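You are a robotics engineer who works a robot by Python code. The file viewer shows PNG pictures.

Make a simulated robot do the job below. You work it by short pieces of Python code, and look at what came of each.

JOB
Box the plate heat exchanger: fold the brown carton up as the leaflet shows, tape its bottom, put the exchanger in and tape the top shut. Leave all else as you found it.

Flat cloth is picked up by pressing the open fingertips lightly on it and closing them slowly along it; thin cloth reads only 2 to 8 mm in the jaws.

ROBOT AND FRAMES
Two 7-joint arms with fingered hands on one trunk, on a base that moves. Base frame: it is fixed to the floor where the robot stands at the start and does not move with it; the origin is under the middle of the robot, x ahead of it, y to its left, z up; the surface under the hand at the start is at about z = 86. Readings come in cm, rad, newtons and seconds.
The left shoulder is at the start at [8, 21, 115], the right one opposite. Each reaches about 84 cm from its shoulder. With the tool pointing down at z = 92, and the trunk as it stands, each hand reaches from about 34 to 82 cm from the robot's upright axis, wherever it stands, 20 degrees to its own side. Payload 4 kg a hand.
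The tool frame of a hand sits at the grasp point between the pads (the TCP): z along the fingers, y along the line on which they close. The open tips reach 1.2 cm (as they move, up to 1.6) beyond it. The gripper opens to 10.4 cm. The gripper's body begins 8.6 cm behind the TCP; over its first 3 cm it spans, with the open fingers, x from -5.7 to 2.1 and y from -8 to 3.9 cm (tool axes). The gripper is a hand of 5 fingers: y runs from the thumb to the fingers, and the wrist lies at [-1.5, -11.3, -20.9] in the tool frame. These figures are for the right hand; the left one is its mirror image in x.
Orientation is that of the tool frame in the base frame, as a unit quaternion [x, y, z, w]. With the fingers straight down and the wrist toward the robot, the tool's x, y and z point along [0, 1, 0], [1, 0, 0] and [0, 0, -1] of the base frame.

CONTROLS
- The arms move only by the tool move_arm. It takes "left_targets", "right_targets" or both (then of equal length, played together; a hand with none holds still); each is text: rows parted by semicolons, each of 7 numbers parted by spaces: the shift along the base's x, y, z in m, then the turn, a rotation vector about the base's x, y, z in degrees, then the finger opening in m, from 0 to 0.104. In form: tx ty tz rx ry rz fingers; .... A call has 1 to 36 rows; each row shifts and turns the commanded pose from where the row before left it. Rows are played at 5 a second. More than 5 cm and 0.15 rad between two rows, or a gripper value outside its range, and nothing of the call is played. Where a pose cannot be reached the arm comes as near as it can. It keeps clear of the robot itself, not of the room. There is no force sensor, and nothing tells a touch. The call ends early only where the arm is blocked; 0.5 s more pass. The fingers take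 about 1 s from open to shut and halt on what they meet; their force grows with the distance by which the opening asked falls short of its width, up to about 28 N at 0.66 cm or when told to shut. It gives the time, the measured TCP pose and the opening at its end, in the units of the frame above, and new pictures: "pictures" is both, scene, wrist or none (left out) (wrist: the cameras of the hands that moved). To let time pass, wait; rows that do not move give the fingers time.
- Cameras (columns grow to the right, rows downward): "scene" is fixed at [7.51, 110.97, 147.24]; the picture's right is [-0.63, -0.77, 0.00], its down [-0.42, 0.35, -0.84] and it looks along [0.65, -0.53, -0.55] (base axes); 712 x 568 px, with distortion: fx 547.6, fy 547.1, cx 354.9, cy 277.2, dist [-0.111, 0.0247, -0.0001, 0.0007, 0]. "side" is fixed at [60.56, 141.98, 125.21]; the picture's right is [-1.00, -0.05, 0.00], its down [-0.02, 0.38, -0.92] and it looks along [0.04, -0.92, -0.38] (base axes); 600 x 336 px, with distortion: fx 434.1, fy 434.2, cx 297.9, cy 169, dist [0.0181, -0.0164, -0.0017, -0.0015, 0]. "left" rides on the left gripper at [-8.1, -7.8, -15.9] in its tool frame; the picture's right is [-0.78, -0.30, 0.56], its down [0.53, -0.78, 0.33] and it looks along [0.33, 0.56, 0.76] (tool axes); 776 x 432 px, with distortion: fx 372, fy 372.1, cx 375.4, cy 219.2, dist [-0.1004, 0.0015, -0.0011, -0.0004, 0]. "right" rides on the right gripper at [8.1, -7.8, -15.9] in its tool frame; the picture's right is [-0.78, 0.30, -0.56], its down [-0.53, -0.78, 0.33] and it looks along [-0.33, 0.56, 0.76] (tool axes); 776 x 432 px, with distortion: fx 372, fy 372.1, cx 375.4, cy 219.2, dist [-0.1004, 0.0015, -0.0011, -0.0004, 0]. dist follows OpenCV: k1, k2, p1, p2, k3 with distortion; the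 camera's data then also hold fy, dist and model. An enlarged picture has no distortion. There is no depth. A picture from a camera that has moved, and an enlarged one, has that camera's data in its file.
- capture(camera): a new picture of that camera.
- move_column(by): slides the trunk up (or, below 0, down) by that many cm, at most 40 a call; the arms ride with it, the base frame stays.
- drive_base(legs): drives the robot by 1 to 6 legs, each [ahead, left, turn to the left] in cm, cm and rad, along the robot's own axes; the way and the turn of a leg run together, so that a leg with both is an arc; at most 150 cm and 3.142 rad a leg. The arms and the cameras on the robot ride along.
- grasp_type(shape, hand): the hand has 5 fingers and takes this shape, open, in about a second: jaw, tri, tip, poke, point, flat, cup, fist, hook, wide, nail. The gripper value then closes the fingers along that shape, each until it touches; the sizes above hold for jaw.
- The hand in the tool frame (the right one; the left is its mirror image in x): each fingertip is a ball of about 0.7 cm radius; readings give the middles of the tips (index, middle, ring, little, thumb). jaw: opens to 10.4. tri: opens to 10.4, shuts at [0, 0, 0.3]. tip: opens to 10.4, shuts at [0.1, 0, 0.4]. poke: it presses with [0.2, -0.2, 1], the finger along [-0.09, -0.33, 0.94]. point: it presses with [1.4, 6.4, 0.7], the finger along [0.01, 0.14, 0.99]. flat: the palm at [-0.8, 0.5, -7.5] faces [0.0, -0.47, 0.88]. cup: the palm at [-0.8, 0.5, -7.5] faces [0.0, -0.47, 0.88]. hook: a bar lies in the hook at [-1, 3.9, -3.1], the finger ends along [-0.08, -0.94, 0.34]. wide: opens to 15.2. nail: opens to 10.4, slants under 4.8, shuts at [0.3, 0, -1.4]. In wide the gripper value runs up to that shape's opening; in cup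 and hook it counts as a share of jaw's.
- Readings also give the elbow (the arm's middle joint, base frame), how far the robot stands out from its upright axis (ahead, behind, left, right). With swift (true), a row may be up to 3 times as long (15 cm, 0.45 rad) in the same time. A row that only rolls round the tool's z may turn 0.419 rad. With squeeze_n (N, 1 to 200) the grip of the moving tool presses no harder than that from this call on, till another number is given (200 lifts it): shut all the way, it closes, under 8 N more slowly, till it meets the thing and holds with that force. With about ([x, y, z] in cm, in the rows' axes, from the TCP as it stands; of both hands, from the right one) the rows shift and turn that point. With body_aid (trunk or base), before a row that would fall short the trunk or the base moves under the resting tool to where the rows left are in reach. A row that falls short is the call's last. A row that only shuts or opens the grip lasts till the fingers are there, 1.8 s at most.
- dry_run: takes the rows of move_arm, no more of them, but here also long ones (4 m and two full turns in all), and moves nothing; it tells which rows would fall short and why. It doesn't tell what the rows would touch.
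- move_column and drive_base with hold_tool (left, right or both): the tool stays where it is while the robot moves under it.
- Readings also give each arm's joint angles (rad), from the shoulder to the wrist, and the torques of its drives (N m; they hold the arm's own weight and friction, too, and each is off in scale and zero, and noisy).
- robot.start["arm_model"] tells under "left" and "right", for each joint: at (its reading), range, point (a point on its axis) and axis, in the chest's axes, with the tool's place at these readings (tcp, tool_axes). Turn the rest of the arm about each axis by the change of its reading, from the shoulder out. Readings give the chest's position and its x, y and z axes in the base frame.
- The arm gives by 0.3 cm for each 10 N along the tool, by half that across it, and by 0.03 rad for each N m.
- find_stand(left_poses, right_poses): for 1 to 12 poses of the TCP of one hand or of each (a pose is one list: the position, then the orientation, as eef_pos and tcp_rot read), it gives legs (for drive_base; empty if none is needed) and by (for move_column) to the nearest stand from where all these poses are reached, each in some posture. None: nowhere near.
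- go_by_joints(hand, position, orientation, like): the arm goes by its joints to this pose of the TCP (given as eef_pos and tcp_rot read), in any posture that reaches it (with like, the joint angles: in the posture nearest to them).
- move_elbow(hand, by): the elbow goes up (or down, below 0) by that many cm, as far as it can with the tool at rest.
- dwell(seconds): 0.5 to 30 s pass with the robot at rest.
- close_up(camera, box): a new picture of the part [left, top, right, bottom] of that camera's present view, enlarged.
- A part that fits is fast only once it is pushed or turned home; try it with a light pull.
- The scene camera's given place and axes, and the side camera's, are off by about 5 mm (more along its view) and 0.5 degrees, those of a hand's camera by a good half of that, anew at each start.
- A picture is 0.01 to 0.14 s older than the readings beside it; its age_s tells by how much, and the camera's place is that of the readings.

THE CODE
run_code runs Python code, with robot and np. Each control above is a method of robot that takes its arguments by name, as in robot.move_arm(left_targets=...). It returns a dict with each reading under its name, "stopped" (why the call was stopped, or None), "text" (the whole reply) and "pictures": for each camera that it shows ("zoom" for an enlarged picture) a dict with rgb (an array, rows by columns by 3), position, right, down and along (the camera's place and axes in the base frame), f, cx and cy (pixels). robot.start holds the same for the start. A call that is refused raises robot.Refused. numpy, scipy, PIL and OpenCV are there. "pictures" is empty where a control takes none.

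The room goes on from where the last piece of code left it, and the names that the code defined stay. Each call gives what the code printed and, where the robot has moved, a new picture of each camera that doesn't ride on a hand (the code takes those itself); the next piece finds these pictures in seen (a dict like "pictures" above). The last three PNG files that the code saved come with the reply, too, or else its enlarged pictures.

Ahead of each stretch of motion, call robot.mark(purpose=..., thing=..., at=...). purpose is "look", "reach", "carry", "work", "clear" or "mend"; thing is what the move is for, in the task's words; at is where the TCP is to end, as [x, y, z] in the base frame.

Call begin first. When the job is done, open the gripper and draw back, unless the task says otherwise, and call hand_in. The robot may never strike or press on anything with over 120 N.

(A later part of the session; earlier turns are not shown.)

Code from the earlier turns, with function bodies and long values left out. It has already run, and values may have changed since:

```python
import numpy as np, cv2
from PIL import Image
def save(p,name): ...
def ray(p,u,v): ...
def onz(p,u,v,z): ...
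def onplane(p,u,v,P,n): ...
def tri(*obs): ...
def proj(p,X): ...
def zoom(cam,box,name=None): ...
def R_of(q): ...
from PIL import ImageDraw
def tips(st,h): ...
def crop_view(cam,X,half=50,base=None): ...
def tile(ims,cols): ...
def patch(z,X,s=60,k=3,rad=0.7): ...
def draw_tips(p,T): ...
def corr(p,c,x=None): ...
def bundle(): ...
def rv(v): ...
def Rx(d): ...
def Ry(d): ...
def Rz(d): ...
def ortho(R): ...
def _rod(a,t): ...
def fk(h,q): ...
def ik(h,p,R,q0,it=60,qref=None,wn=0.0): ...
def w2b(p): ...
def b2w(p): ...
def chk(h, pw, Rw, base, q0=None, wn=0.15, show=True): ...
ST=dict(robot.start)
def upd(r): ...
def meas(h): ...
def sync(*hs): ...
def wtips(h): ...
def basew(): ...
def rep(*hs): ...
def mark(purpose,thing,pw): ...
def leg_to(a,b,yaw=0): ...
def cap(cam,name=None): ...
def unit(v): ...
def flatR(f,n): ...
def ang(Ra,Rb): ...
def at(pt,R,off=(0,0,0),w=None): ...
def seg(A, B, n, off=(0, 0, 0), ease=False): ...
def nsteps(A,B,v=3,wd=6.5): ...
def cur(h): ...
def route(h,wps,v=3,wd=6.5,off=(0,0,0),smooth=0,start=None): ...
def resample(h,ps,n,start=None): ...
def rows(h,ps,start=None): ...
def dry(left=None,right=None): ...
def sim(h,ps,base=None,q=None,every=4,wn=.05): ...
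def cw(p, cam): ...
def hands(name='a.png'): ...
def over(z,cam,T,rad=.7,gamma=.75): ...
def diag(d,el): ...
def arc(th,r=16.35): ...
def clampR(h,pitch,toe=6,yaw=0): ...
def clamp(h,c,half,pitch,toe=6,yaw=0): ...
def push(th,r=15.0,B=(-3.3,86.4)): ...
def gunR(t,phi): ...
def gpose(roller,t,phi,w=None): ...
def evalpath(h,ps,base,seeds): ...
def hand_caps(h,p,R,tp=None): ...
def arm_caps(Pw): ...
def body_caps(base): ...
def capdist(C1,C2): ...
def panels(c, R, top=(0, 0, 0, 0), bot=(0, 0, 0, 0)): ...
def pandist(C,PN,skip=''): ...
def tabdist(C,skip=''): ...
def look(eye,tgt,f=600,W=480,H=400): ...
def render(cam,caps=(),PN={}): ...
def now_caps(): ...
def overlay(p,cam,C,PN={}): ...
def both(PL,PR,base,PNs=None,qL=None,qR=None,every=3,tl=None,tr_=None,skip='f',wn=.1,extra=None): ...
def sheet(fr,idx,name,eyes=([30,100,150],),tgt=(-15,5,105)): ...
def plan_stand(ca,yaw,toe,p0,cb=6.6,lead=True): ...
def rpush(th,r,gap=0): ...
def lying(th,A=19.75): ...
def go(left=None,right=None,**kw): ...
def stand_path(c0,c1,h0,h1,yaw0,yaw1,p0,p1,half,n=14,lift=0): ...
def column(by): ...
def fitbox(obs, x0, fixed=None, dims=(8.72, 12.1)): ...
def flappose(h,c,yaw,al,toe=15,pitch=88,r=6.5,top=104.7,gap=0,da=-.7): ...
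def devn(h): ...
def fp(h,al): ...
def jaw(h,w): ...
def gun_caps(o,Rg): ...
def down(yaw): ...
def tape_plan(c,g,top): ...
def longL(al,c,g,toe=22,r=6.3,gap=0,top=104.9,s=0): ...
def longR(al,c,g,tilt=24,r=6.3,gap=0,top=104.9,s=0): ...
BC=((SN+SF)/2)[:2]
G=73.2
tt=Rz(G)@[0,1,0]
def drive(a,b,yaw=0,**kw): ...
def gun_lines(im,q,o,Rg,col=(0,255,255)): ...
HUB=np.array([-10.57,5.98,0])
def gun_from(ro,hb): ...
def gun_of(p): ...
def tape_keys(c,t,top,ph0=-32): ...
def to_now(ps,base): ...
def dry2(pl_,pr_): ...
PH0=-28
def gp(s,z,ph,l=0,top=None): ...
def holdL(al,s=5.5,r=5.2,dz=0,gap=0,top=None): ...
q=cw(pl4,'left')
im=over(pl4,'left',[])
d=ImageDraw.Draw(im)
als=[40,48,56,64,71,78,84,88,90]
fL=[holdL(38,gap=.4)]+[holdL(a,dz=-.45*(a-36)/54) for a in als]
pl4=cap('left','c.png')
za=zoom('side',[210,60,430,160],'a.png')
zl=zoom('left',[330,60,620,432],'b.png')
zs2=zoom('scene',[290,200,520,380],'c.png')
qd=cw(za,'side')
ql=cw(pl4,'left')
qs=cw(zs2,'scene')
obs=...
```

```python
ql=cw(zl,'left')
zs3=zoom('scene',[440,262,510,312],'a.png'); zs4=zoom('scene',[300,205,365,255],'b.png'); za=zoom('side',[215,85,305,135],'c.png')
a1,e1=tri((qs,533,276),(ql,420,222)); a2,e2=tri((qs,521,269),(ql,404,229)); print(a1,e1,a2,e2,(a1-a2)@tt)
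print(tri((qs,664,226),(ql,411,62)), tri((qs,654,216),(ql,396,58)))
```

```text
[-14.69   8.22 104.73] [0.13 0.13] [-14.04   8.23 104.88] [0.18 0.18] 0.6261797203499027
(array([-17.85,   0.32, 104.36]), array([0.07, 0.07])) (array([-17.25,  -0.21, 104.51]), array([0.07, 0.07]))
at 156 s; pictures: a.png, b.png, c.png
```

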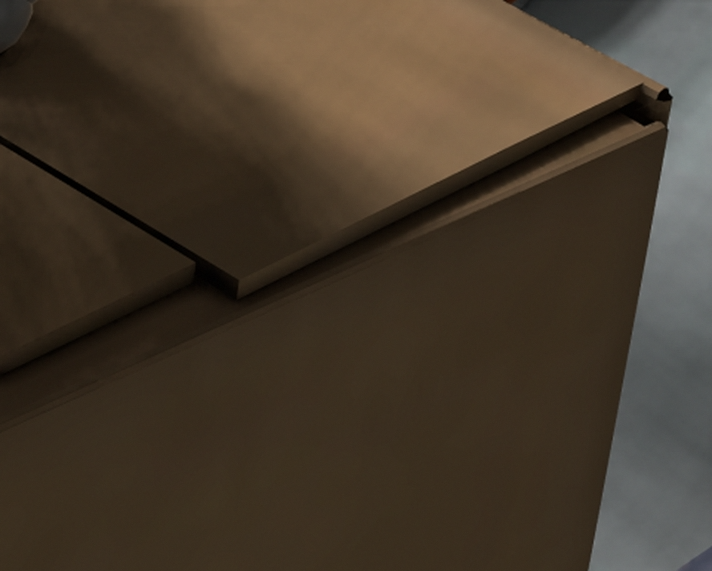

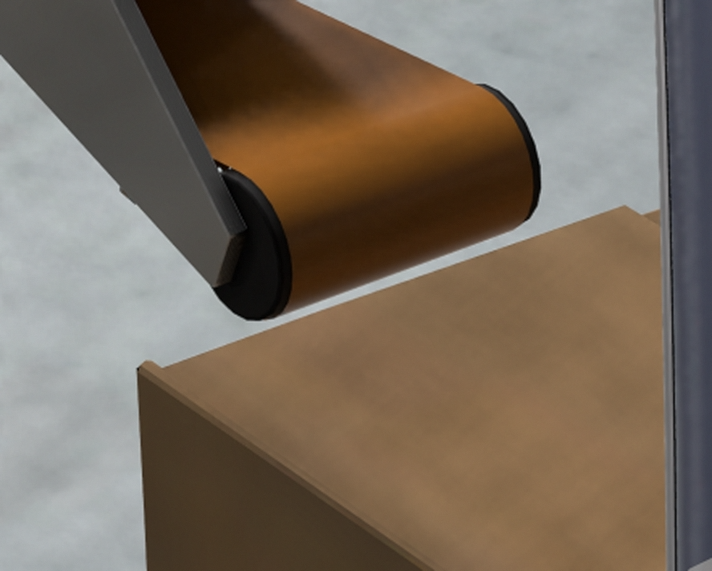

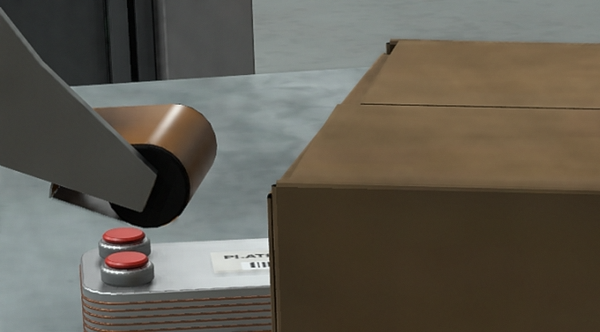

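```python
q3=cw(zs3,'scene');q4=cw(zs4,'scene');qd=cw(za,'side');ql=cw(zl,'left')
nR=tri((q3,240,279),(ql,420,222));nL=tri((q3,195,261),(ql,404,229));fL_=tri((q4,626,206),(qd,338,105));cL=tri((q4,138,368),(qd,273,185))
print(nR,nL,fL_,cL,onz(qd,361,103,fL_[0][2]),sep='\n')
ra=tri((q4,251,243),(qd,149,185));rb=tri((q4,499,154),(qd,178,143));print(ra,rb,np.linalg.norm(ra[0]-rb[0]))
upd(robot.dwell(seconds=.5)); rep(); o,Rg=gun_of(meas('right')); print(o-2.5*Rg[:,2],o+2.5*Rg[:,2]); print(wtips('left'))
```

```text
(array([-14.74,   8.27, 104.91]), array([0.16, 0.16]))
(array([-14.04,   8.25, 104.94]), array([0.17, 0.17]))
(array([  8.09,   0.97, 104.83]), array([0.05, 0.05]))
(array([ 11.11,   9.14, 104.77]), array([0.05, 0.05]))
[  7.4    1.07 104.83]
(array([ 13.89,   2.93, 103.29]), array([0.06, 0.06])) (array([ 12.56,  -1.88, 103.22]), array([0.05, 0.05])) 4.990666894023643
left [ -8.55   6.93 105.91] w 4.61 dev [-0.08 -0.25  0.41] rot [ 0.06 -0.47  0.1 ] 
   q [ 0.53  1.02 -1.11  1.66  1.33 -1.45 -0.52] elbow [-22.84  41.18 113.3 ] tq [-0.83  6.62  0.37  1.05 -0.44 -1.06 -0.08]
right [ 24.01  -2.98 109.81] w 9.92 dev [-0.08 -0.11  0.02] rot [0.08 0.08 0.1 ] 
   q [ 0.17  1.3  -1.03  0.27  2.01 -0.89  1.07] elbow [-19.99 -21.69 120.95] tq [ 0.04 20.63  3.14  5.56  1.61  0.49  0.06]
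t 156.4 base [-53.33   8.11 129.72  -4.53] stopped None
[ 14.4    2.93 103.02] [ 12.95  -1.85 103.  ]
[[ -8.94   3.98 105.65]
 [ -7.32   3.82 105.62]
 [ -5.6    2.44 106.04]
 [ -3.96   2.19 107.46]
 [ -8.71   9.36 105.71]]
at 156 s; pictures: scene, side
```

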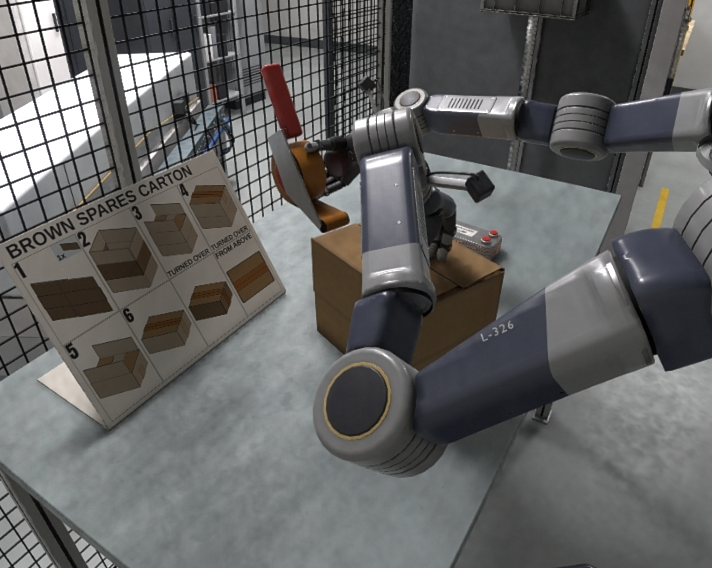

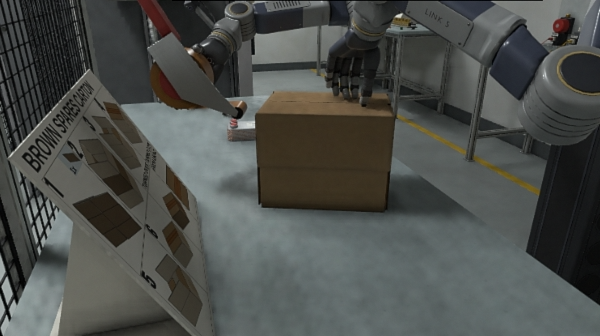

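```python
BC=np.array([-3.32,4.63]);G=71.9;TOP=104.87;C3=np.r_[BC,0];tt=Rz(G)@[0,1,0];lat=Rz(G)@[1,0,0]
p,R=meas('right'); o_true=(ra[0]+rb[0])/2; Rg_true=Rz(.7)@Rg; RGT=Rg_true.T@R; GT=Rg_true.T@(p-o_true); print(GT)
def gstate():
    o,Rg=gun_of(meas('right')); d=o-C3; X=-Rg[:,0]
    dp,dr=devn('right'); print('roller s %.2f lat %.2f z %.2f phi %.1f | dev s %.2f lat %.2f z %.2f rot(lat) %.2f'%(d@tt,d@lat,o[2]-TOP,np.degrees(np.arctan2(X@tt,X[2])),dp@tt,dp@lat,dp[2],dr@lat),'| left dev',devn('left')[0])
path=route('right',[gp(-14.3,-4.5,PH0)],v=1.5); path+=seg(path[-1],gp(-12.9,-4.5,PH0),4); path+=[path[-1]]*2
mark('work','tape on the bottom seam',path[-1][0]); print(dry2(None,path)); go(None,path); gstate(); rep('right')
zoom('side',[205,90,305,146],'a.png')
go(None,seg(cur('right'),gp(-12.9,-2.0,PH0),5)); gstate()
zoom('side',[205,90,305,146],'b.png'); zoom('scene',[285,195,385,275],'c.png');
```

```text
[-11.14   6.88   0.34]
every row is in reach
roller s -13.14 lat -0.09 z -4.44 phi -27.4 | dev s -0.17 lat -0.18 z 0.18 rot(lat) -0.61 | left dev [-0.11 -0.28  0.42]
right [ 19.68  -3.44 107.16] w 10.55 dev [ 0.1  -0.23  0.18] rot [-0.18 -0.59 -0.49] 
   q [ 0.41  1.13 -1.15  0.74  1.85 -0.73  1.31] elbow [-24.77 -27.48 116.31] tq [-1.67 15.91  3.92  7.58  1.51 -0.52  0.05]
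t 158.3 base [-53.37   8.05 129.81  -4.53] stopped None
roller s -13.05 lat -0.19 z -2.24 phi -27.3 | dev s -0.06 lat -0.23 z -0.10 rot(lat) -0.72 | left dev [-0.12 -0.27  0.42]
at 160 s; pictures: scene, side, a.png, b.png, c.png
```

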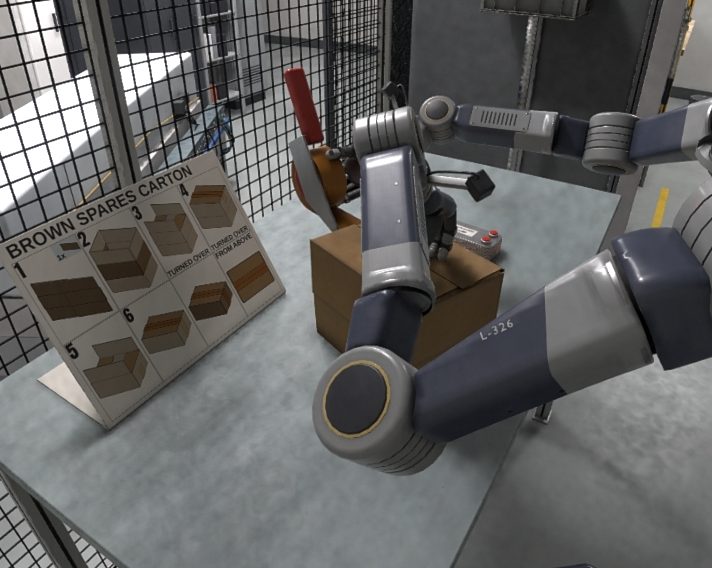

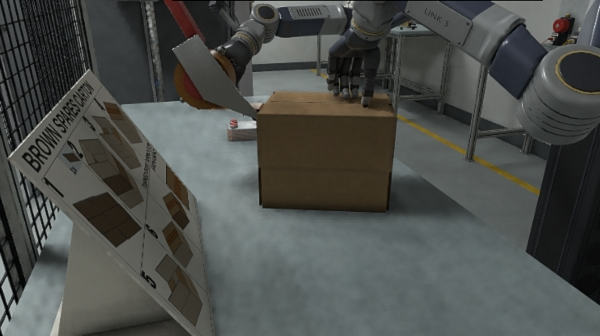

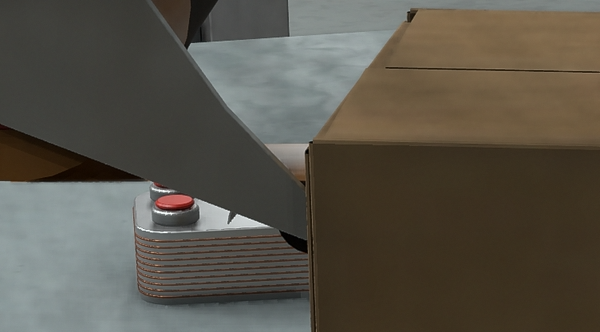

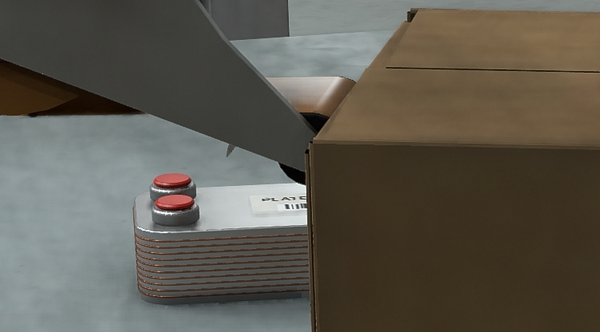

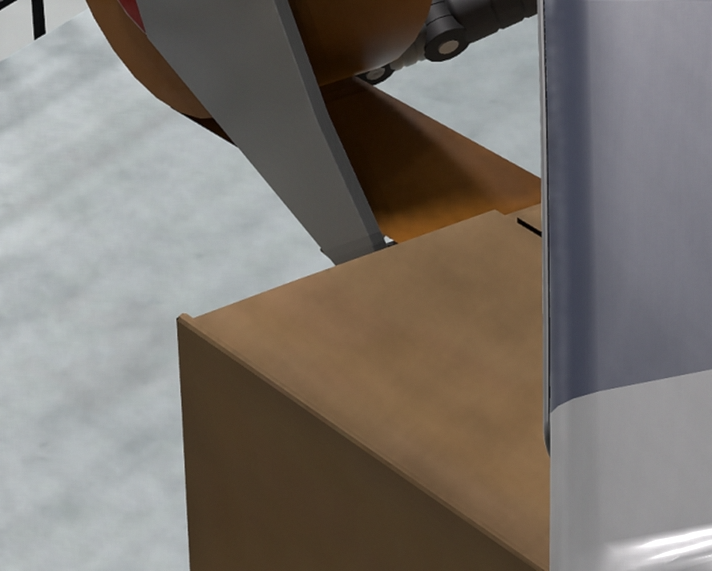

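```python
S0=-11.85
path=[gp(S0-.95,-1.3,PH0+1),gp(S0-.95,-.55,PH0+2)]
for a,ph in zip([20,40,60,80],[-24,-21,-18,-15]):
    a=np.radians(a); path.append(gp(S0+.45-1.4*np.cos(a),-.5+1.4*np.sin(a),ph))
for s,ph in zip(np.linspace(-10.2,-4.5,7),np.linspace(-12,4,7)): path.append(gp(s,.87,ph))
fr,oL,oR=both([cur('left')]*len(path),path,basew(),None,every=4,tl=np.array(ST['left_fingertips']),tr_=np.array(ST['right_fingertips']),extra=lambda i:gun_caps(*gun_of(path[i])))
print(dry2(None,path)); go(None,path); gstate(); rep('right')
zoom('side',[225,60,365,140],'b.png'); zoom('scene',[295,185,395,265],'c.png'); hands('a.png');
```

```text
0 L 0.58(j6) R 0.75(j4) LR (11.5, 'fc') body (25.4, 'cb') tab (16.3, 'c') boxL [] boxR []
4 L 0.64(j6) R 0.98(j4) LR (10.5, 'fc') body (25.4, 'cb') tab (18.2, 'f') boxL [] boxR []
8 L 0.68(j6) R 1.17(j2) LR (6.7, 'fc') body (25.4, 'cb') tab (18.2, 'f') boxL [] boxR []
12 L 0.71(j6) R 0.93(j4) LR (2.9, 'fc') body (25.4, 'cb') tab (18.2, 'f') boxL [] boxR []
every row is in reach
roller s -4.18 lat -0.27 z 1.15 phi 3.7 | dev s 0.26 lat -0.28 z 0.25 rot(lat) 0.28 | left dev [-0.21 -0.13  0.49]
right [  6.3    0.83 117.58] w 10.55 dev [-0.34 -0.19  0.25] rot [ 0.07  0.27 -0.1 ] 
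   q [ 0.83  1.   -1.4   1.66  0.96 -0.4   1.93] elbow [-33.33 -34.55 113.72] tq [-0.62 10.71  5.67  4.5   0.    1.54 -0.16]
t 162.7 base [-53.59   8.04 129.89  -4.53] stopped None
at 163 s; pictures: scene, side, b.png, c.png, a.png
```

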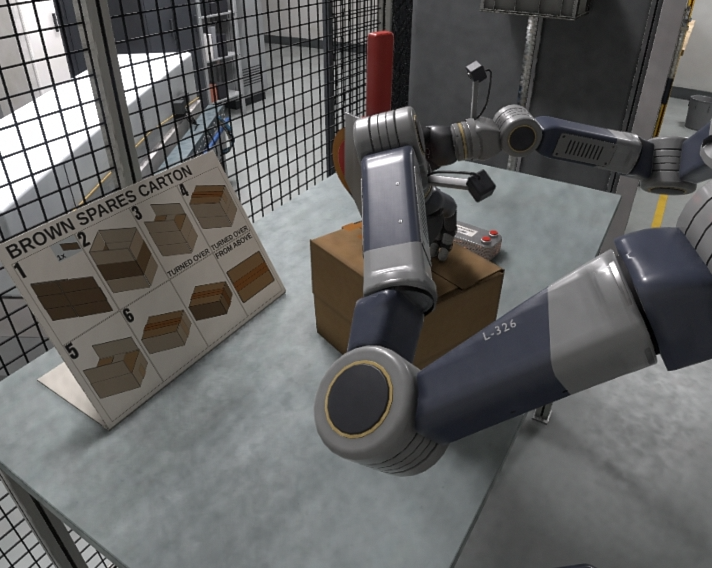

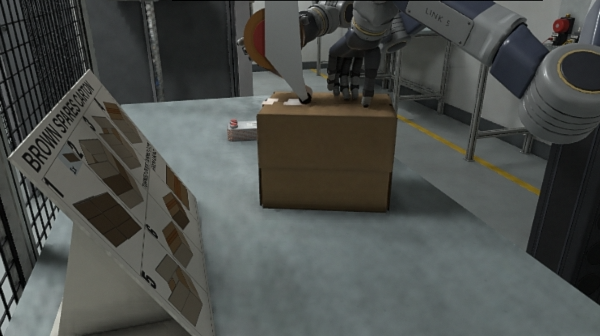

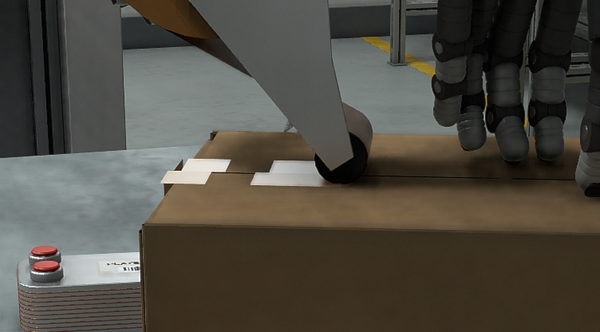

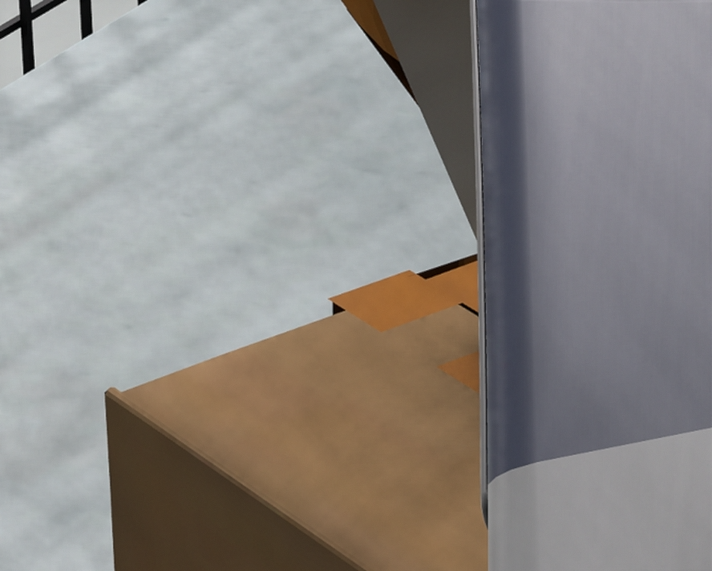

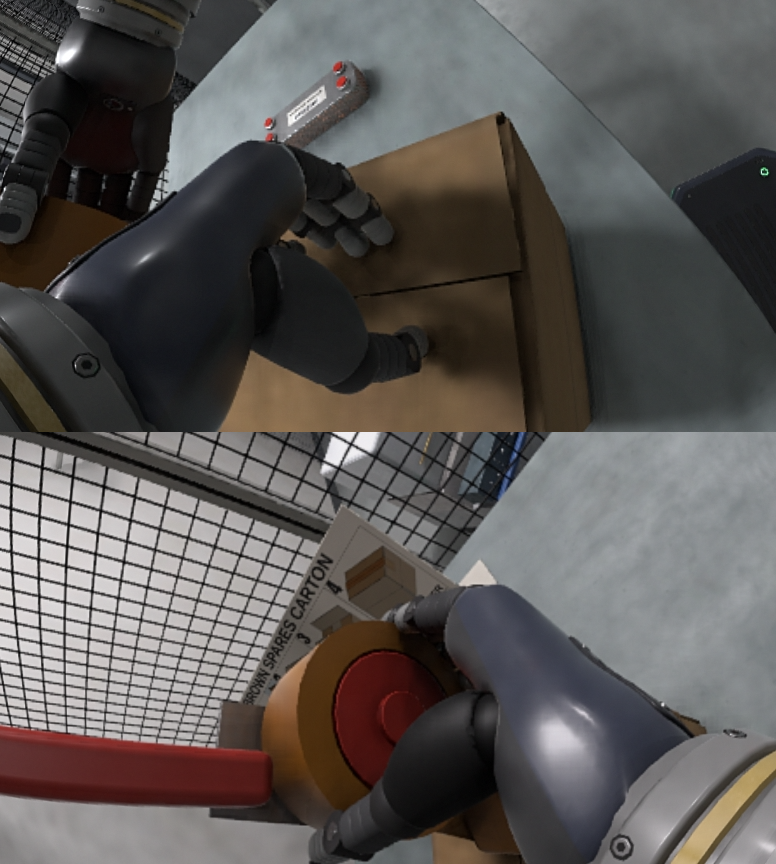

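```python
za=zoom('side',[250,80,330,125]); im=Image.fromarray(za['rgb']).point(lambda x:int(255*(x/255)**.8)); im.resize((1200,664),Image.BICUBIC).save('a.png')
zs4=zoom('scene',[325,205,375,250],'b.png')
qd=cw(za,'side'); print(za['rgb'].shape)
def sl(X): d=np.array(X)-C3; return np.array([d@tt,d@lat,X[2]-TOP])
qd0=cw(zoom('side',[225,60,365,140]),'side')
for u in [(161,183),(206,184),(212,172),(171,171),(181,171),(225,171),(231,159),(190,159),(250,185),(257,173),(269,172),(274,161)]: print(u,sl(onz(qd0,*u,TOP+.03)))
```

```text
(332, 600, 3)
(161, 183) [-12.24   3.21   0.03]
(206, 184) [-10.19   3.19   0.03]
(212, 172) [-10.24   0.95   0.03]
(171, 171) [-12.16   0.94   0.03]
(181, 171) [-11.7    0.89   0.03]
(225, 171) [-9.66  0.7   0.03]
(231, 159) [-9.7  -1.68  0.03]
(190, 159) [-11.65  -1.49   0.03]
(250, 185) [-8.18  3.18  0.03]
(257, 173) [-8.14  0.93  0.03]
(269, 172) [-7.61  0.69  0.03]
(274, 161) [-7.62 -1.48  0.03]
at 163 s; pictures: a.png, b.png
```

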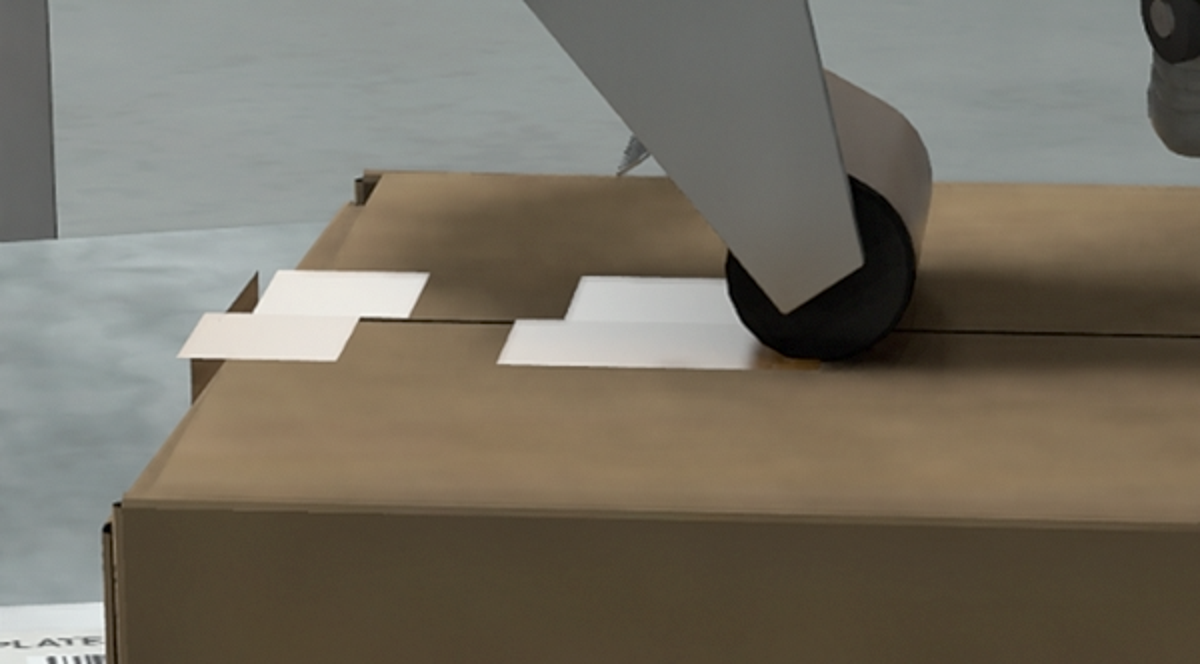

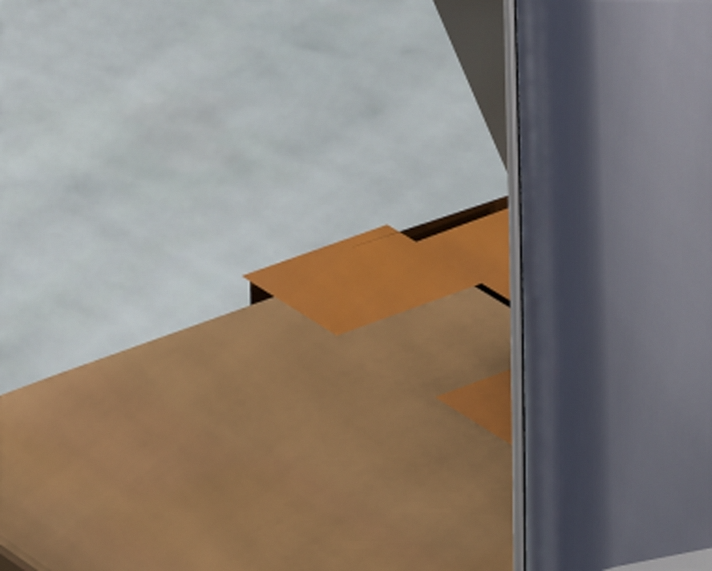

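```python
DR=[([-0.454,1.11,0.117,1.365,-0.337,-1.833,0.173],[0.27,14.83,-0.66,4.42,-0.06,0.87,0.04],0),([-0.452,1.107,0.119,1.368,-0.335,-1.834,0.171],[-0.99,15.09,-0.42,4.54,-0.12,0.97,0.07],0),
([-0.41,0.63,1.05,1.58,0.06,-1.82,0.93],[-0.24,9.73,-2.05,5.32,0.74,0.18,0.],0),([-0.49,0.72,0.99,1.7,-0.01,-1.94,1.03],[-0.72,10.53,-2.32,4.51,0.73,0.27,-0.08],0),
([-1.77,-0.96,0.7,1.72,1.12,0.52,1.28],[-0.02,-5.14,3.67,4.9,-0.25,1.07,-0.08],0),([-1.61,-0.81,0.74,1.74,0.84,0.35,1.41],[-0.6,-3.77,3.36,5.98,-0.24,1.4,-0.12],0),
([0.58,0.83,-0.56,1.66,1.32,-1.85,2.12],[-0.89,11.14,3.2,3.54,0.71,0.62,0.03],0),([0.48,0.79,-0.7,1.71,1.23,-1.67,2.24],[-0.19,10.18,3.03,4.22,0.62,0.74,-0.09],0),
([0.47,0.77,-0.73,1.71,1.19,-1.64,2.25],[-0.68,10.92,3.3,4.39,0.58,0.68,-0.06],0),([0.17,1.48,-1.64,1.93,0.82,-1.65,1.73],[0.09,10.55,4.75,1.28,-0.69,-0.07,0.03],0),
([0.3,1.5,-1.68,0.77,1.41,-0.83,0.31],[0,16.5,3.7,0.3,-0.15,0.9,0.03],0),([0.2,1.24,-1.69,0.55,1.34,-0.6,0.24],[0.,16.6,2.8,1.0,0,0.72,0.05],0),
([0.3,1.4,-1.74,0.79,1.32,-0.72,0.39],[-0.7,17.16,4.34,0.92,-0.19,0.8,0.07],0),([0.16,1.3,-1.77,0.34,1.17,-0.74,0.85],[0.09,18.22,1.85,0.17,-0.3,0.53,0.04],0),
([0.21,1.36,-1.81,0.46,1.18,-0.8,0.89],[-0.48,20.21,2.99,-0.96,-0.53,0.88,-0.02],1),([0.17,1.3,-1.03,0.27,2.01,-0.89,1.07],[-0.4,20.9,3.45,5.45,1.65,0.46,0.05],1),([0.17,1.3,-1.03,0.27,2.01,-0.89,1.07],[-0.4,20.9,3.45,5.45,1.65,0.46,0.05],1)]
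DL=[([1.161,1.073,-0.497,1.897,1.011,-2.014,0.084],[0.2,9.5,2.67,1.6,-0.15,1.23,0.]),([1.08,0.7,-1.2,1.47,0.94,-1.28,-1.22],[0.03,7.71,3.38,4.95,0.62,0.8,0.06]),([1.56,-0.36,-0.72,1.69,1.24,-1.51,-0.07],[-0.25,-0.13,-0.89,5.85,1.79,-0.06,-0.26]),
([1.56,0.23,-0.7,1.35,1.58,-1.58,0.07],[-0.12,5.66,1.4,6.25,1.68,-0.02,-0.18]),([1.53,-0.13,-0.69,1.58,1.4,-1.54,0],[-0.1,1.78,0.17,6.21,1.72,-0.07,-0.18]),([0.83,0.92,-0.75,1.65,1.5,-1.78,2.07],[0.04,9.71,3.27,3.29,0.66,0.93,-0.1]),
([0.7,0.85,-0.82,1.7,1.38,-1.67,2.16],[0.24,8.6,3.21,3.88,0.72,0.85,-0.03]),([0.9,1.03,-0.83,1.42,1.66,-1.78,1.81],[0.06,10.16,3.44,3.41,0.96,0.74,-0.09]),([0.59,1.31,-0.87,1.45,1.65,-1.73,-0.7],[-0.2,10.8,4.07,1.96,0.64,1.0,-0.05]),([0.52,1.09,-1.04,1.65,1.4,-1.51,-0.5],[0.15,9.94,4.2,3.13,0.55,1.05,-0.02])]
def greg(h,q,load):
    x,R,P_,A=fk(h,np.array(q,float));P_=P_/100;x=x/100;z=np.array([0,0,1.]);s=1 if h=='right' else -1
    col=lambda X,n:np.array([np.cross(A[i],X-P_[i])@z if i<n else 0 for i in range(7)])
    vec=lambda v:np.array([np.cross(A[i],v)@z for i in range(7)])
    return np.c_[col(P_[3],3),col((P_[3]+P_[5])/2,4),col(P_[5],5),vec(R[:,0]*s),vec(R[:,1]),vec(R[:,2]),col(x,7)*load,np.eye(7)]
WT=1/np.array([.45,.5,.35,.35,.13,.13,.06]);GM={}
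for h,D_ in(('right',DR),('left',[(a,b,0) for a,b in DL])):
    A=np.vstack([greg(h,q,l)*WT[:,None] for q,t_,l in D_]);b=np.concatenate([np.array(t_)*WT for q,t_,l in D_])
    GM[h]=np.linalg.lstsq(A,b,rcond=None)[0];print(GM[h],((A@GM[h]-b).reshape(-1,7)/WT).std(0))
def force(h,X=None,load=0,q=None,tq=None):
    # force on the hand at the point X (work frame)
    q=np.array(ST[h+'_joint angles'] if q is None else q);tq=np.array(ST[h+'_joint torques'] if tq is None else tq);b=basew();Rb=Rz(b[3])
    x,R,P_,A=fk(h,q);Xc=x if X is None else x+R@np.array(X)
    J=np.cross(A,(Xc-P_)/100);r=tq-greg(h,q,load)@GM[h]
    F=np.linalg.lstsq(J*WT[:,None],-r*WT,rcond=None)[0];return Rb@F
ROL=lambda:-RGT.T@GT
def gF(**k): F=force('right',ROL(),1,**k); return np.array([F@tt,F@lat,F[2]])
print('now',gF(),'left',force('left')); print('at wall',gF(q=[0.41,1.13,-1.15,0.74,1.85,-0.73,1.31],tq=[-1.67,15.91,3.92,7.58,1.51,-0.52,0.05]))
```

```text
[ 3862.95 -7685.54  3861.63     0.03     0.87     1.01     4.4     -0.33     0.71     0.33     0.52     0.24    -0.02     0.02] [0.37 0.31 0.21 0.22 0.05 0.08 0.04]
[-4876.54  9786.56 -4877.1      0.03     1.06     1.11     0.       0.       0.75     0.32     0.9     -0.1      0.13    -0.03] [0.16 0.29 0.18 0.26 0.05 0.06 0.03]
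now [-0.9  -0.06  3.5 ] left [ 0.39 -2.64 12.38]
at wall [-6.47  0.03  0.56]
at 163 s; pictures: none, as the robot has not moved
```

```python
_greg=greg
def greg(h,q,load): return np.delete(_greg(h,q,load),1,axis=1)
for h,D_ in(('right',DR),('left',[(a,b,0) for a,b in DL])):
    A=np.vstack([greg(h,q,l)*WT[:,None] for q,t_,l in D_]);b=np.concatenate([np.array(t_)*WT for q,t_,l in D_]);GM[h]=np.linalg.lstsq(A,b,rcond=None)[0]
_gs=gstate
def gstate(): _gs(); print('   F roller',gF(),'F left',force('left'))
mark('mend','tape on the bottom seam',gp(-9.4,.55,4)[0])
go(None,seg(cur('right'),gp(-4.8,.55,4,.3),2)); gstate()
go(None,seg(cur('right'),gp(-9.5,.55,4,.3),7)); gstate()
za=zoom('side',[240,70,340,126],'a.png'); zs4=zoom('scene',[315,195,375,250],'b.png')
```

```text
roller s -4.27 lat 0.13 z 1.00 phi 3.2 | dev s 0.38 lat -0.16 z 0.37 rot(lat) 0.75 | left dev [-0.21 -0.12  0.48]
   F roller [-1.06 -0.41  7.33] F left [ 0.84 -2.13 12.9 ]
roller s -9.09 lat 0.08 z 0.95 phi 3.2 | dev s 0.26 lat -0.22 z 0.32 rot(lat) 0.75 | left dev [-0.21 -0.12  0.49]
   F roller [0.34 0.39 6.23] F left [ 0.22 -2.23 12.88]
at 165 s; pictures: scene, side, a.png, b.png
```

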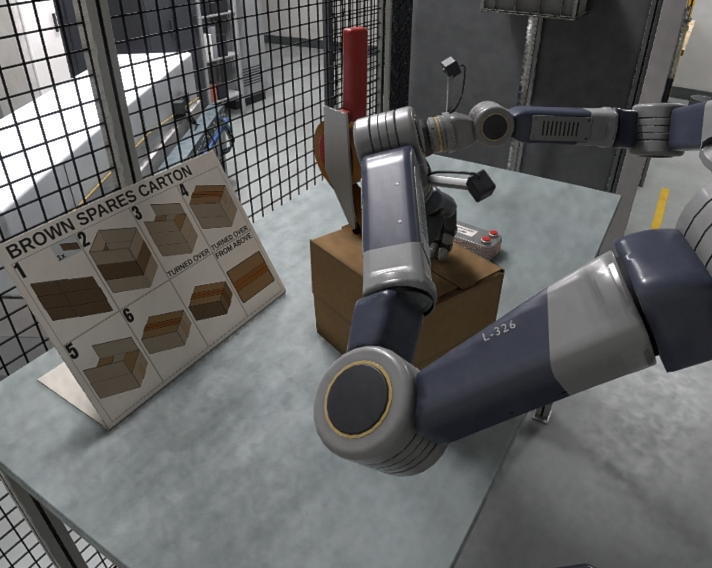

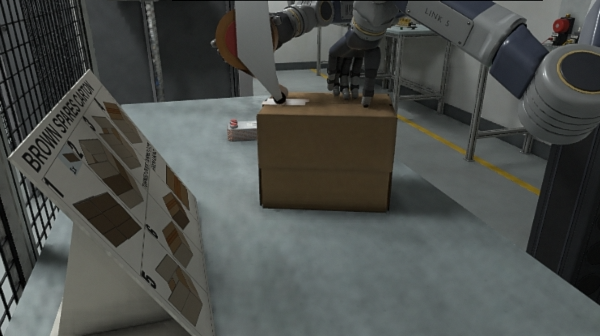

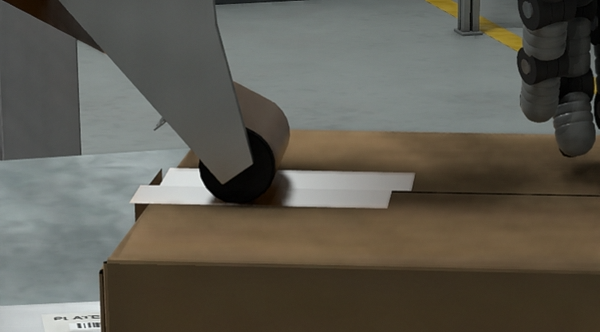

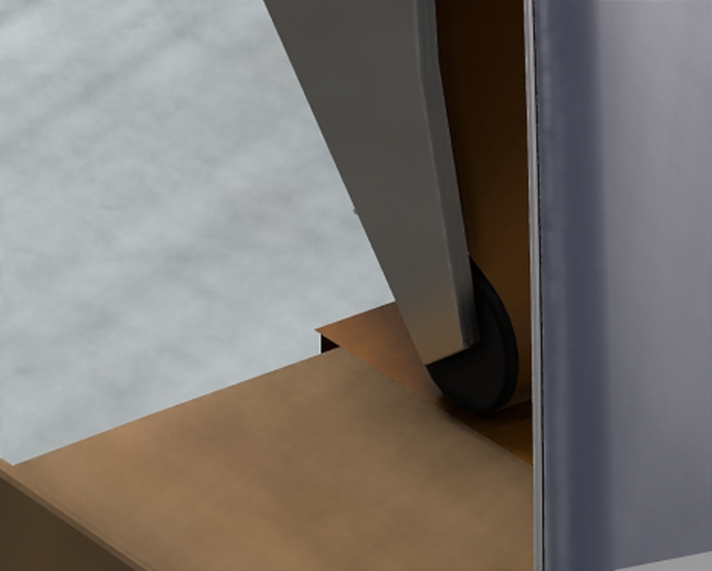

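```python
mark('work','tape on the bottom seam',gp(-4.8,.5,6,.35)[0])
go(None,seg(cur('right'),gp(-4.8,.5,6,.35),5)); gstate()
def hold2(s=1.0,dz=0,l=6.3,top=None):
    top=TOP if top is None else top; R=rv(tt*10)@down(G-180+5)
    return at(C3+tt*s+lat*l+[0,0,top+.62+dz],R,[.6,3.25,.4],5.0)
p,R,w=cur('left'); pL=route('left',[(p+[0,0,1.8],R,5.0),hold2(2,1.5)+(2.5,),hold2(2,-.35)+(.7,)],v=1.0,smooth=1)
mark('reach','brown carton',pL[-1][0]); go(pL,None); gstate(); rep('left'); print([sl(X) for X in wtips('left')])
za=zoom('side',[230,60,430,170],'a.png'); pl4=cap('left','c.png')
```

```text
roller s -4.51 lat 0.11 z 0.85 phi 5.5 | dev s 0.19 lat -0.28 z 0.30 rot(lat) 0.48 | left dev [-0.22 -0.13  0.48]
   F roller [-1.62 -0.42  9.5 ] F left [ 0.9  -2.74 12.13]
roller s -4.44 lat 0.26 z 0.92 phi 5.5 | dev s 0.26 lat -0.10 z 0.37 rot(lat) 0.48 | left dev [-0.34 -0.12  0.46]
   F roller [-1.15 -1.02  9.98] F left [-0.01 -1.92 11.73]
left [ -3.44  14.44 105.44] w 5.11 dev [-0.34 -0.12  0.46] rot [-0.6  -0.48  0.33] 
   q [ 0.6   1.03 -0.98  1.27  1.65 -1.62 -1.18] elbow [-23.03  42.47 113.62] tq [-0.38  7.83  1.21  2.05 -0.89 -0.32 -0.15]
t 168.8 base [-53.62   8.15 129.72  -4.53] stopped None
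[array([3.51, 6.06, 0.78]), array([1.7 , 6.17, 0.91]), array([0.18, 6.37, 1.17]), array([-1.4 ,  6.56,  2.35]), array([ 3.49, 12.51, -0.31])]
at 169 s; pictures: scene, side, a.png, c.png
```

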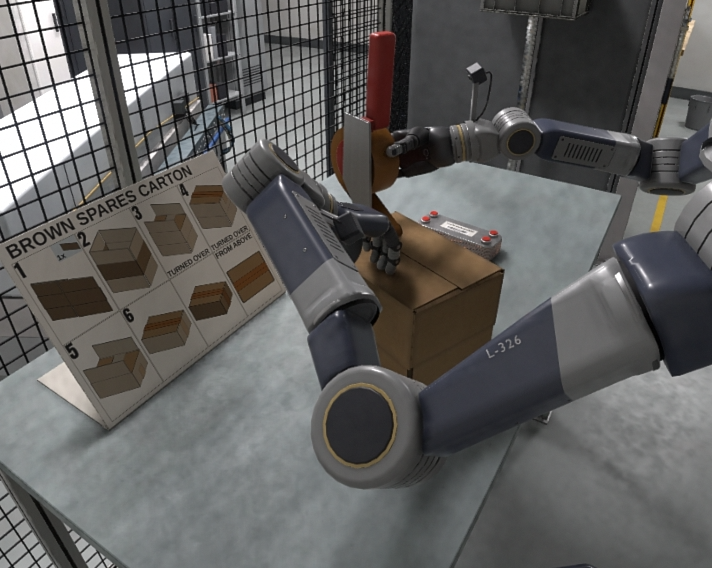

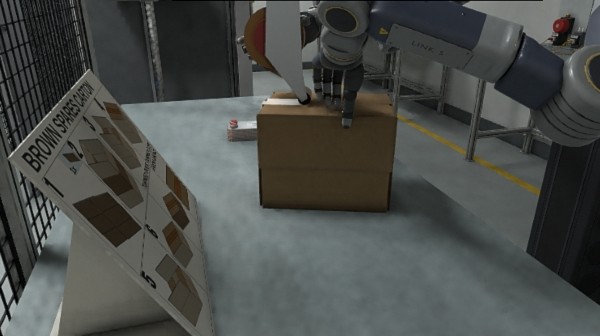

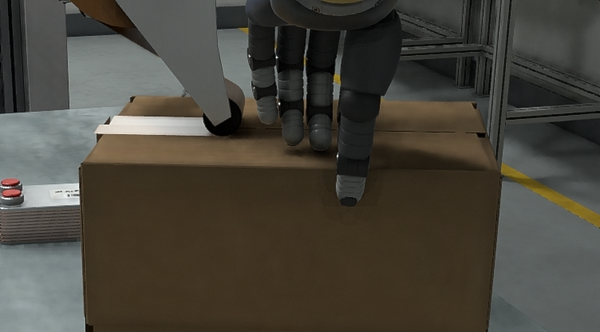

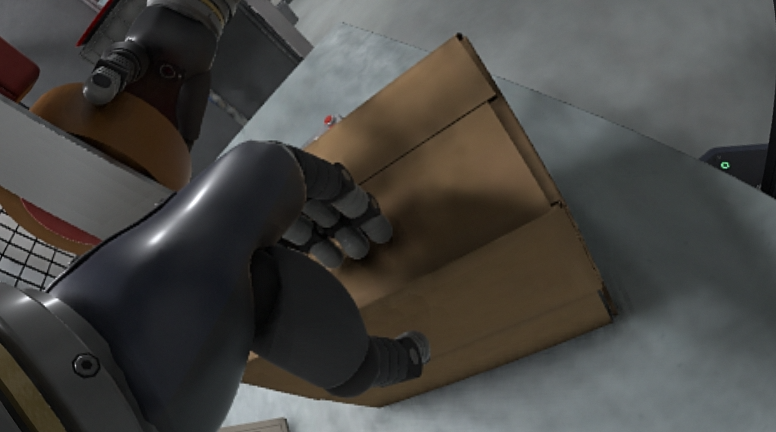

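```python
ql=cw(pl4,'left'); print([sl(onz(ql,*u,z)) for u,z in [((496,96),TOP),((488,102),TOP),((464,37),TOP-.4),((564,204),TOP-.4)]])
path=[gp(s,np.interp(s,[-4,11],[.48,.36]),np.interp(s,[-4.8,11],[6,36]),.35) for s in np.linspace(-3.9,10.6,16)]
fr,oL,oR=both([cur('left')]*len(path),path,basew(),None,every=5,tl=np.array(ST['left_fingertips']),tr_=np.array(ST['right_fingertips']),extra=lambda i:gun_caps(*gun_of(path[i])))
print(dry2(None,path)); mark('work','tape on the bottom seam',path[-1][0]); go(None,path); gstate(); rep('right')
za=zoom('side',[230,60,430,170],'a.png'); pl4=cap('left','c.png'); zs4=zoom('scene',[380,200,520,330],'b.png')
```

```text
[array([12.13,  0.58,  0.  ]), array([11.57,  0.65,  0.  ]), array([12.54, -7.98, -0.4 ]), array([12.18,  9.11, -0.4 ])]
0 L 0.40(j6) R 0.89(j4) LR (3.8, 'fc') body (26.8, 'ab') tab (17.2, 'f') boxL [] boxR []
5 L 0.47(j6) R 0.66(j4) LR (2.6, 'fc') body (23.5, 'ab') tab (17.2, 'f') boxL [] boxR []
10 L 0.50(j6) R 0.47(j4) LR (3.2, 'fc') body (19.7, 'ab') tab (17.2, 'f') boxL [] boxR []
15 L 0.51(j6) R 0.15(j1) LR (6.7, 'fc') body (15.3, 'cb') tab (17.2, 'f') boxL [] boxR []
every row is in reach
roller s 10.68 lat 0.41 z 0.96 phi 35.8 | dev s 0.20 lat -0.00 z 0.59 rot(lat) -0.52 | left dev [-0.34 -0.14  0.39]
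   F roller [-2.24  2.05 10.02] F left [-0.15 -1.97 12.5 ]
right [-14.36   8.24 118.89] w 10.53 dev [-0.19  0.06  0.59] rot [ 0.06 -0.57  0.31] 
   q [ 1.73  0.43 -2.34  2.24 -0.04 -0.23  1.77] elbow [-52.09 -26.24 103.05] tq [-0.44  2.78  0.89  4.09  0.02 -0.32 -0.12]
t 172.5 base [-53.74   8.21 129.73  -4.53] stopped None
at 172 s; pictures: scene, side, a.png, c.png, b.png
```

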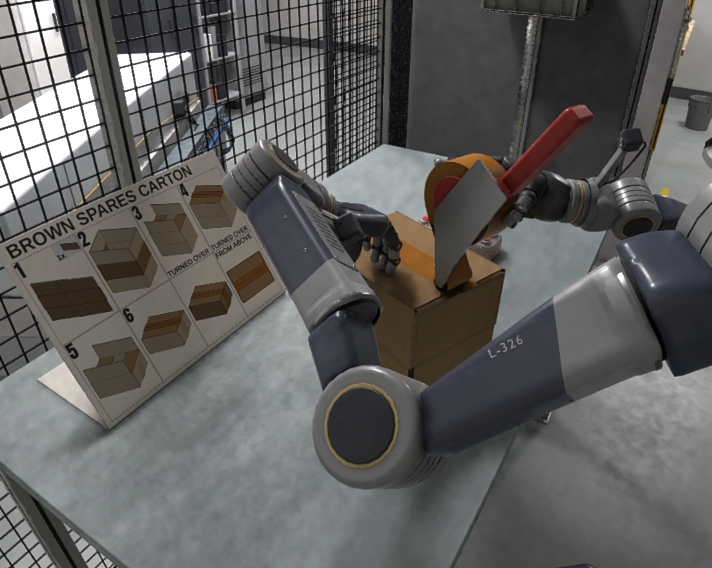

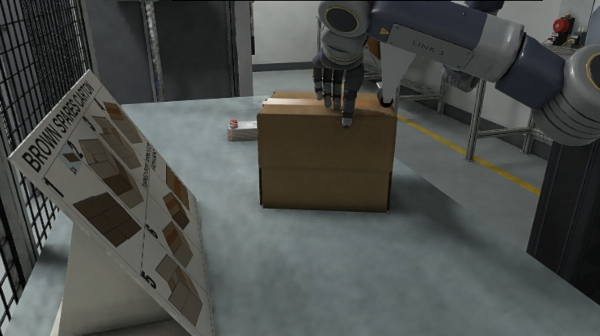

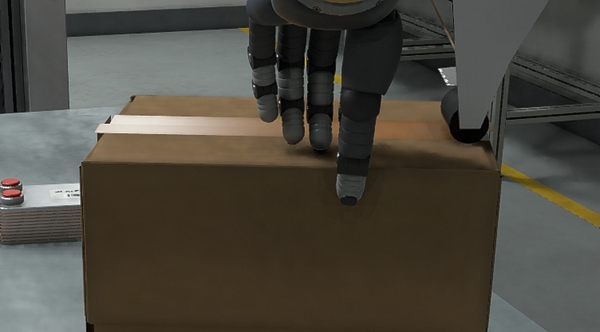

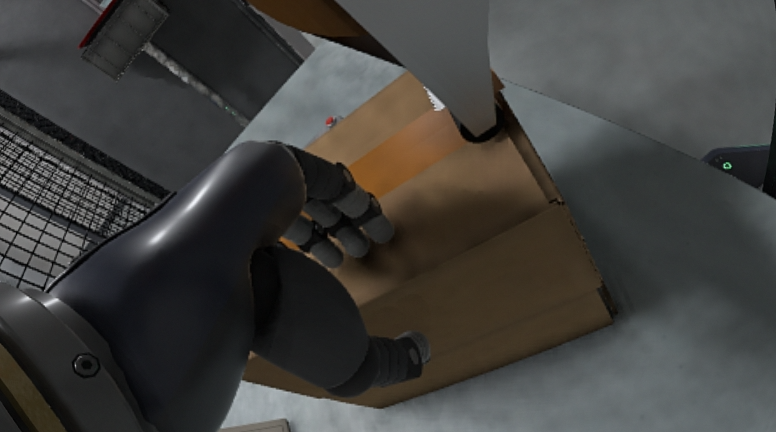

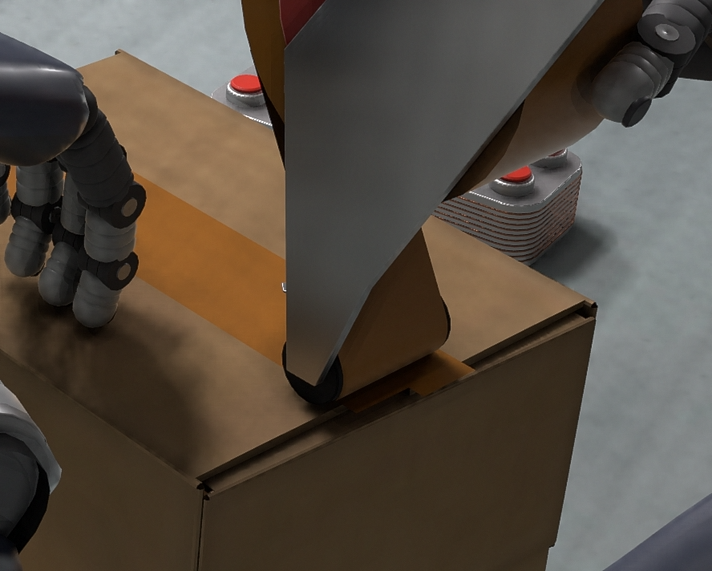

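```python
import inspect
gstate(); rep()
```

```text
roller s 10.68 lat 0.41 z 0.96 phi 35.8 | dev s 0.20 lat -0.00 z 0.59 rot(lat) -0.52 | left dev [-0.34 -0.14  0.39]
   F roller [-2.24  2.05 10.02] F left [-0.15 -1.97 12.5 ]
left [ -3.45  14.42 105.37] w 5.1 dev [-0.34 -0.14  0.39] rot [-0.97 -0.52  0.23] 
   q [ 0.6   1.03 -0.98  1.26  1.65 -1.61 -1.19] elbow [-23.12  42.57 113.78] tq [-0.63  8.19  0.87  1.99 -1.13 -0.29 -0.05]
right [-14.36   8.24 118.89] w 10.53 dev [-0.19  0.06  0.59] rot [ 0.06 -0.57  0.31] 
   q [ 1.73  0.43 -2.34  2.24 -0.04 -0.23  1.77] elbow [-52.09 -26.24 103.05] tq [-0.44  2.78  0.89  4.09  0.02 -0.32 -0.12]
t 172.5 base [-53.74   8.21 129.73  -4.53] stopped None
at 172 s; pictures: none, as the robot has not moved
```

```python
print(GT,RGT,HUB)
zs=zoom('side',[230,100,480,280]); zc=zoom('scene',[200,130,560,420])
a,b=hands('a.png'); save(zs,'b.png'); save(zc,'c.png')
```

```text
[-11.14   6.88   0.34] [[-0.91  0.42 -0.01]
 [ 0.42  0.91  0.01]
 [ 0.01  0.01 -1.  ]] [-10.57   5.98   0.  ]
at 172 s; pictures: a.png, b.png, c.png
```

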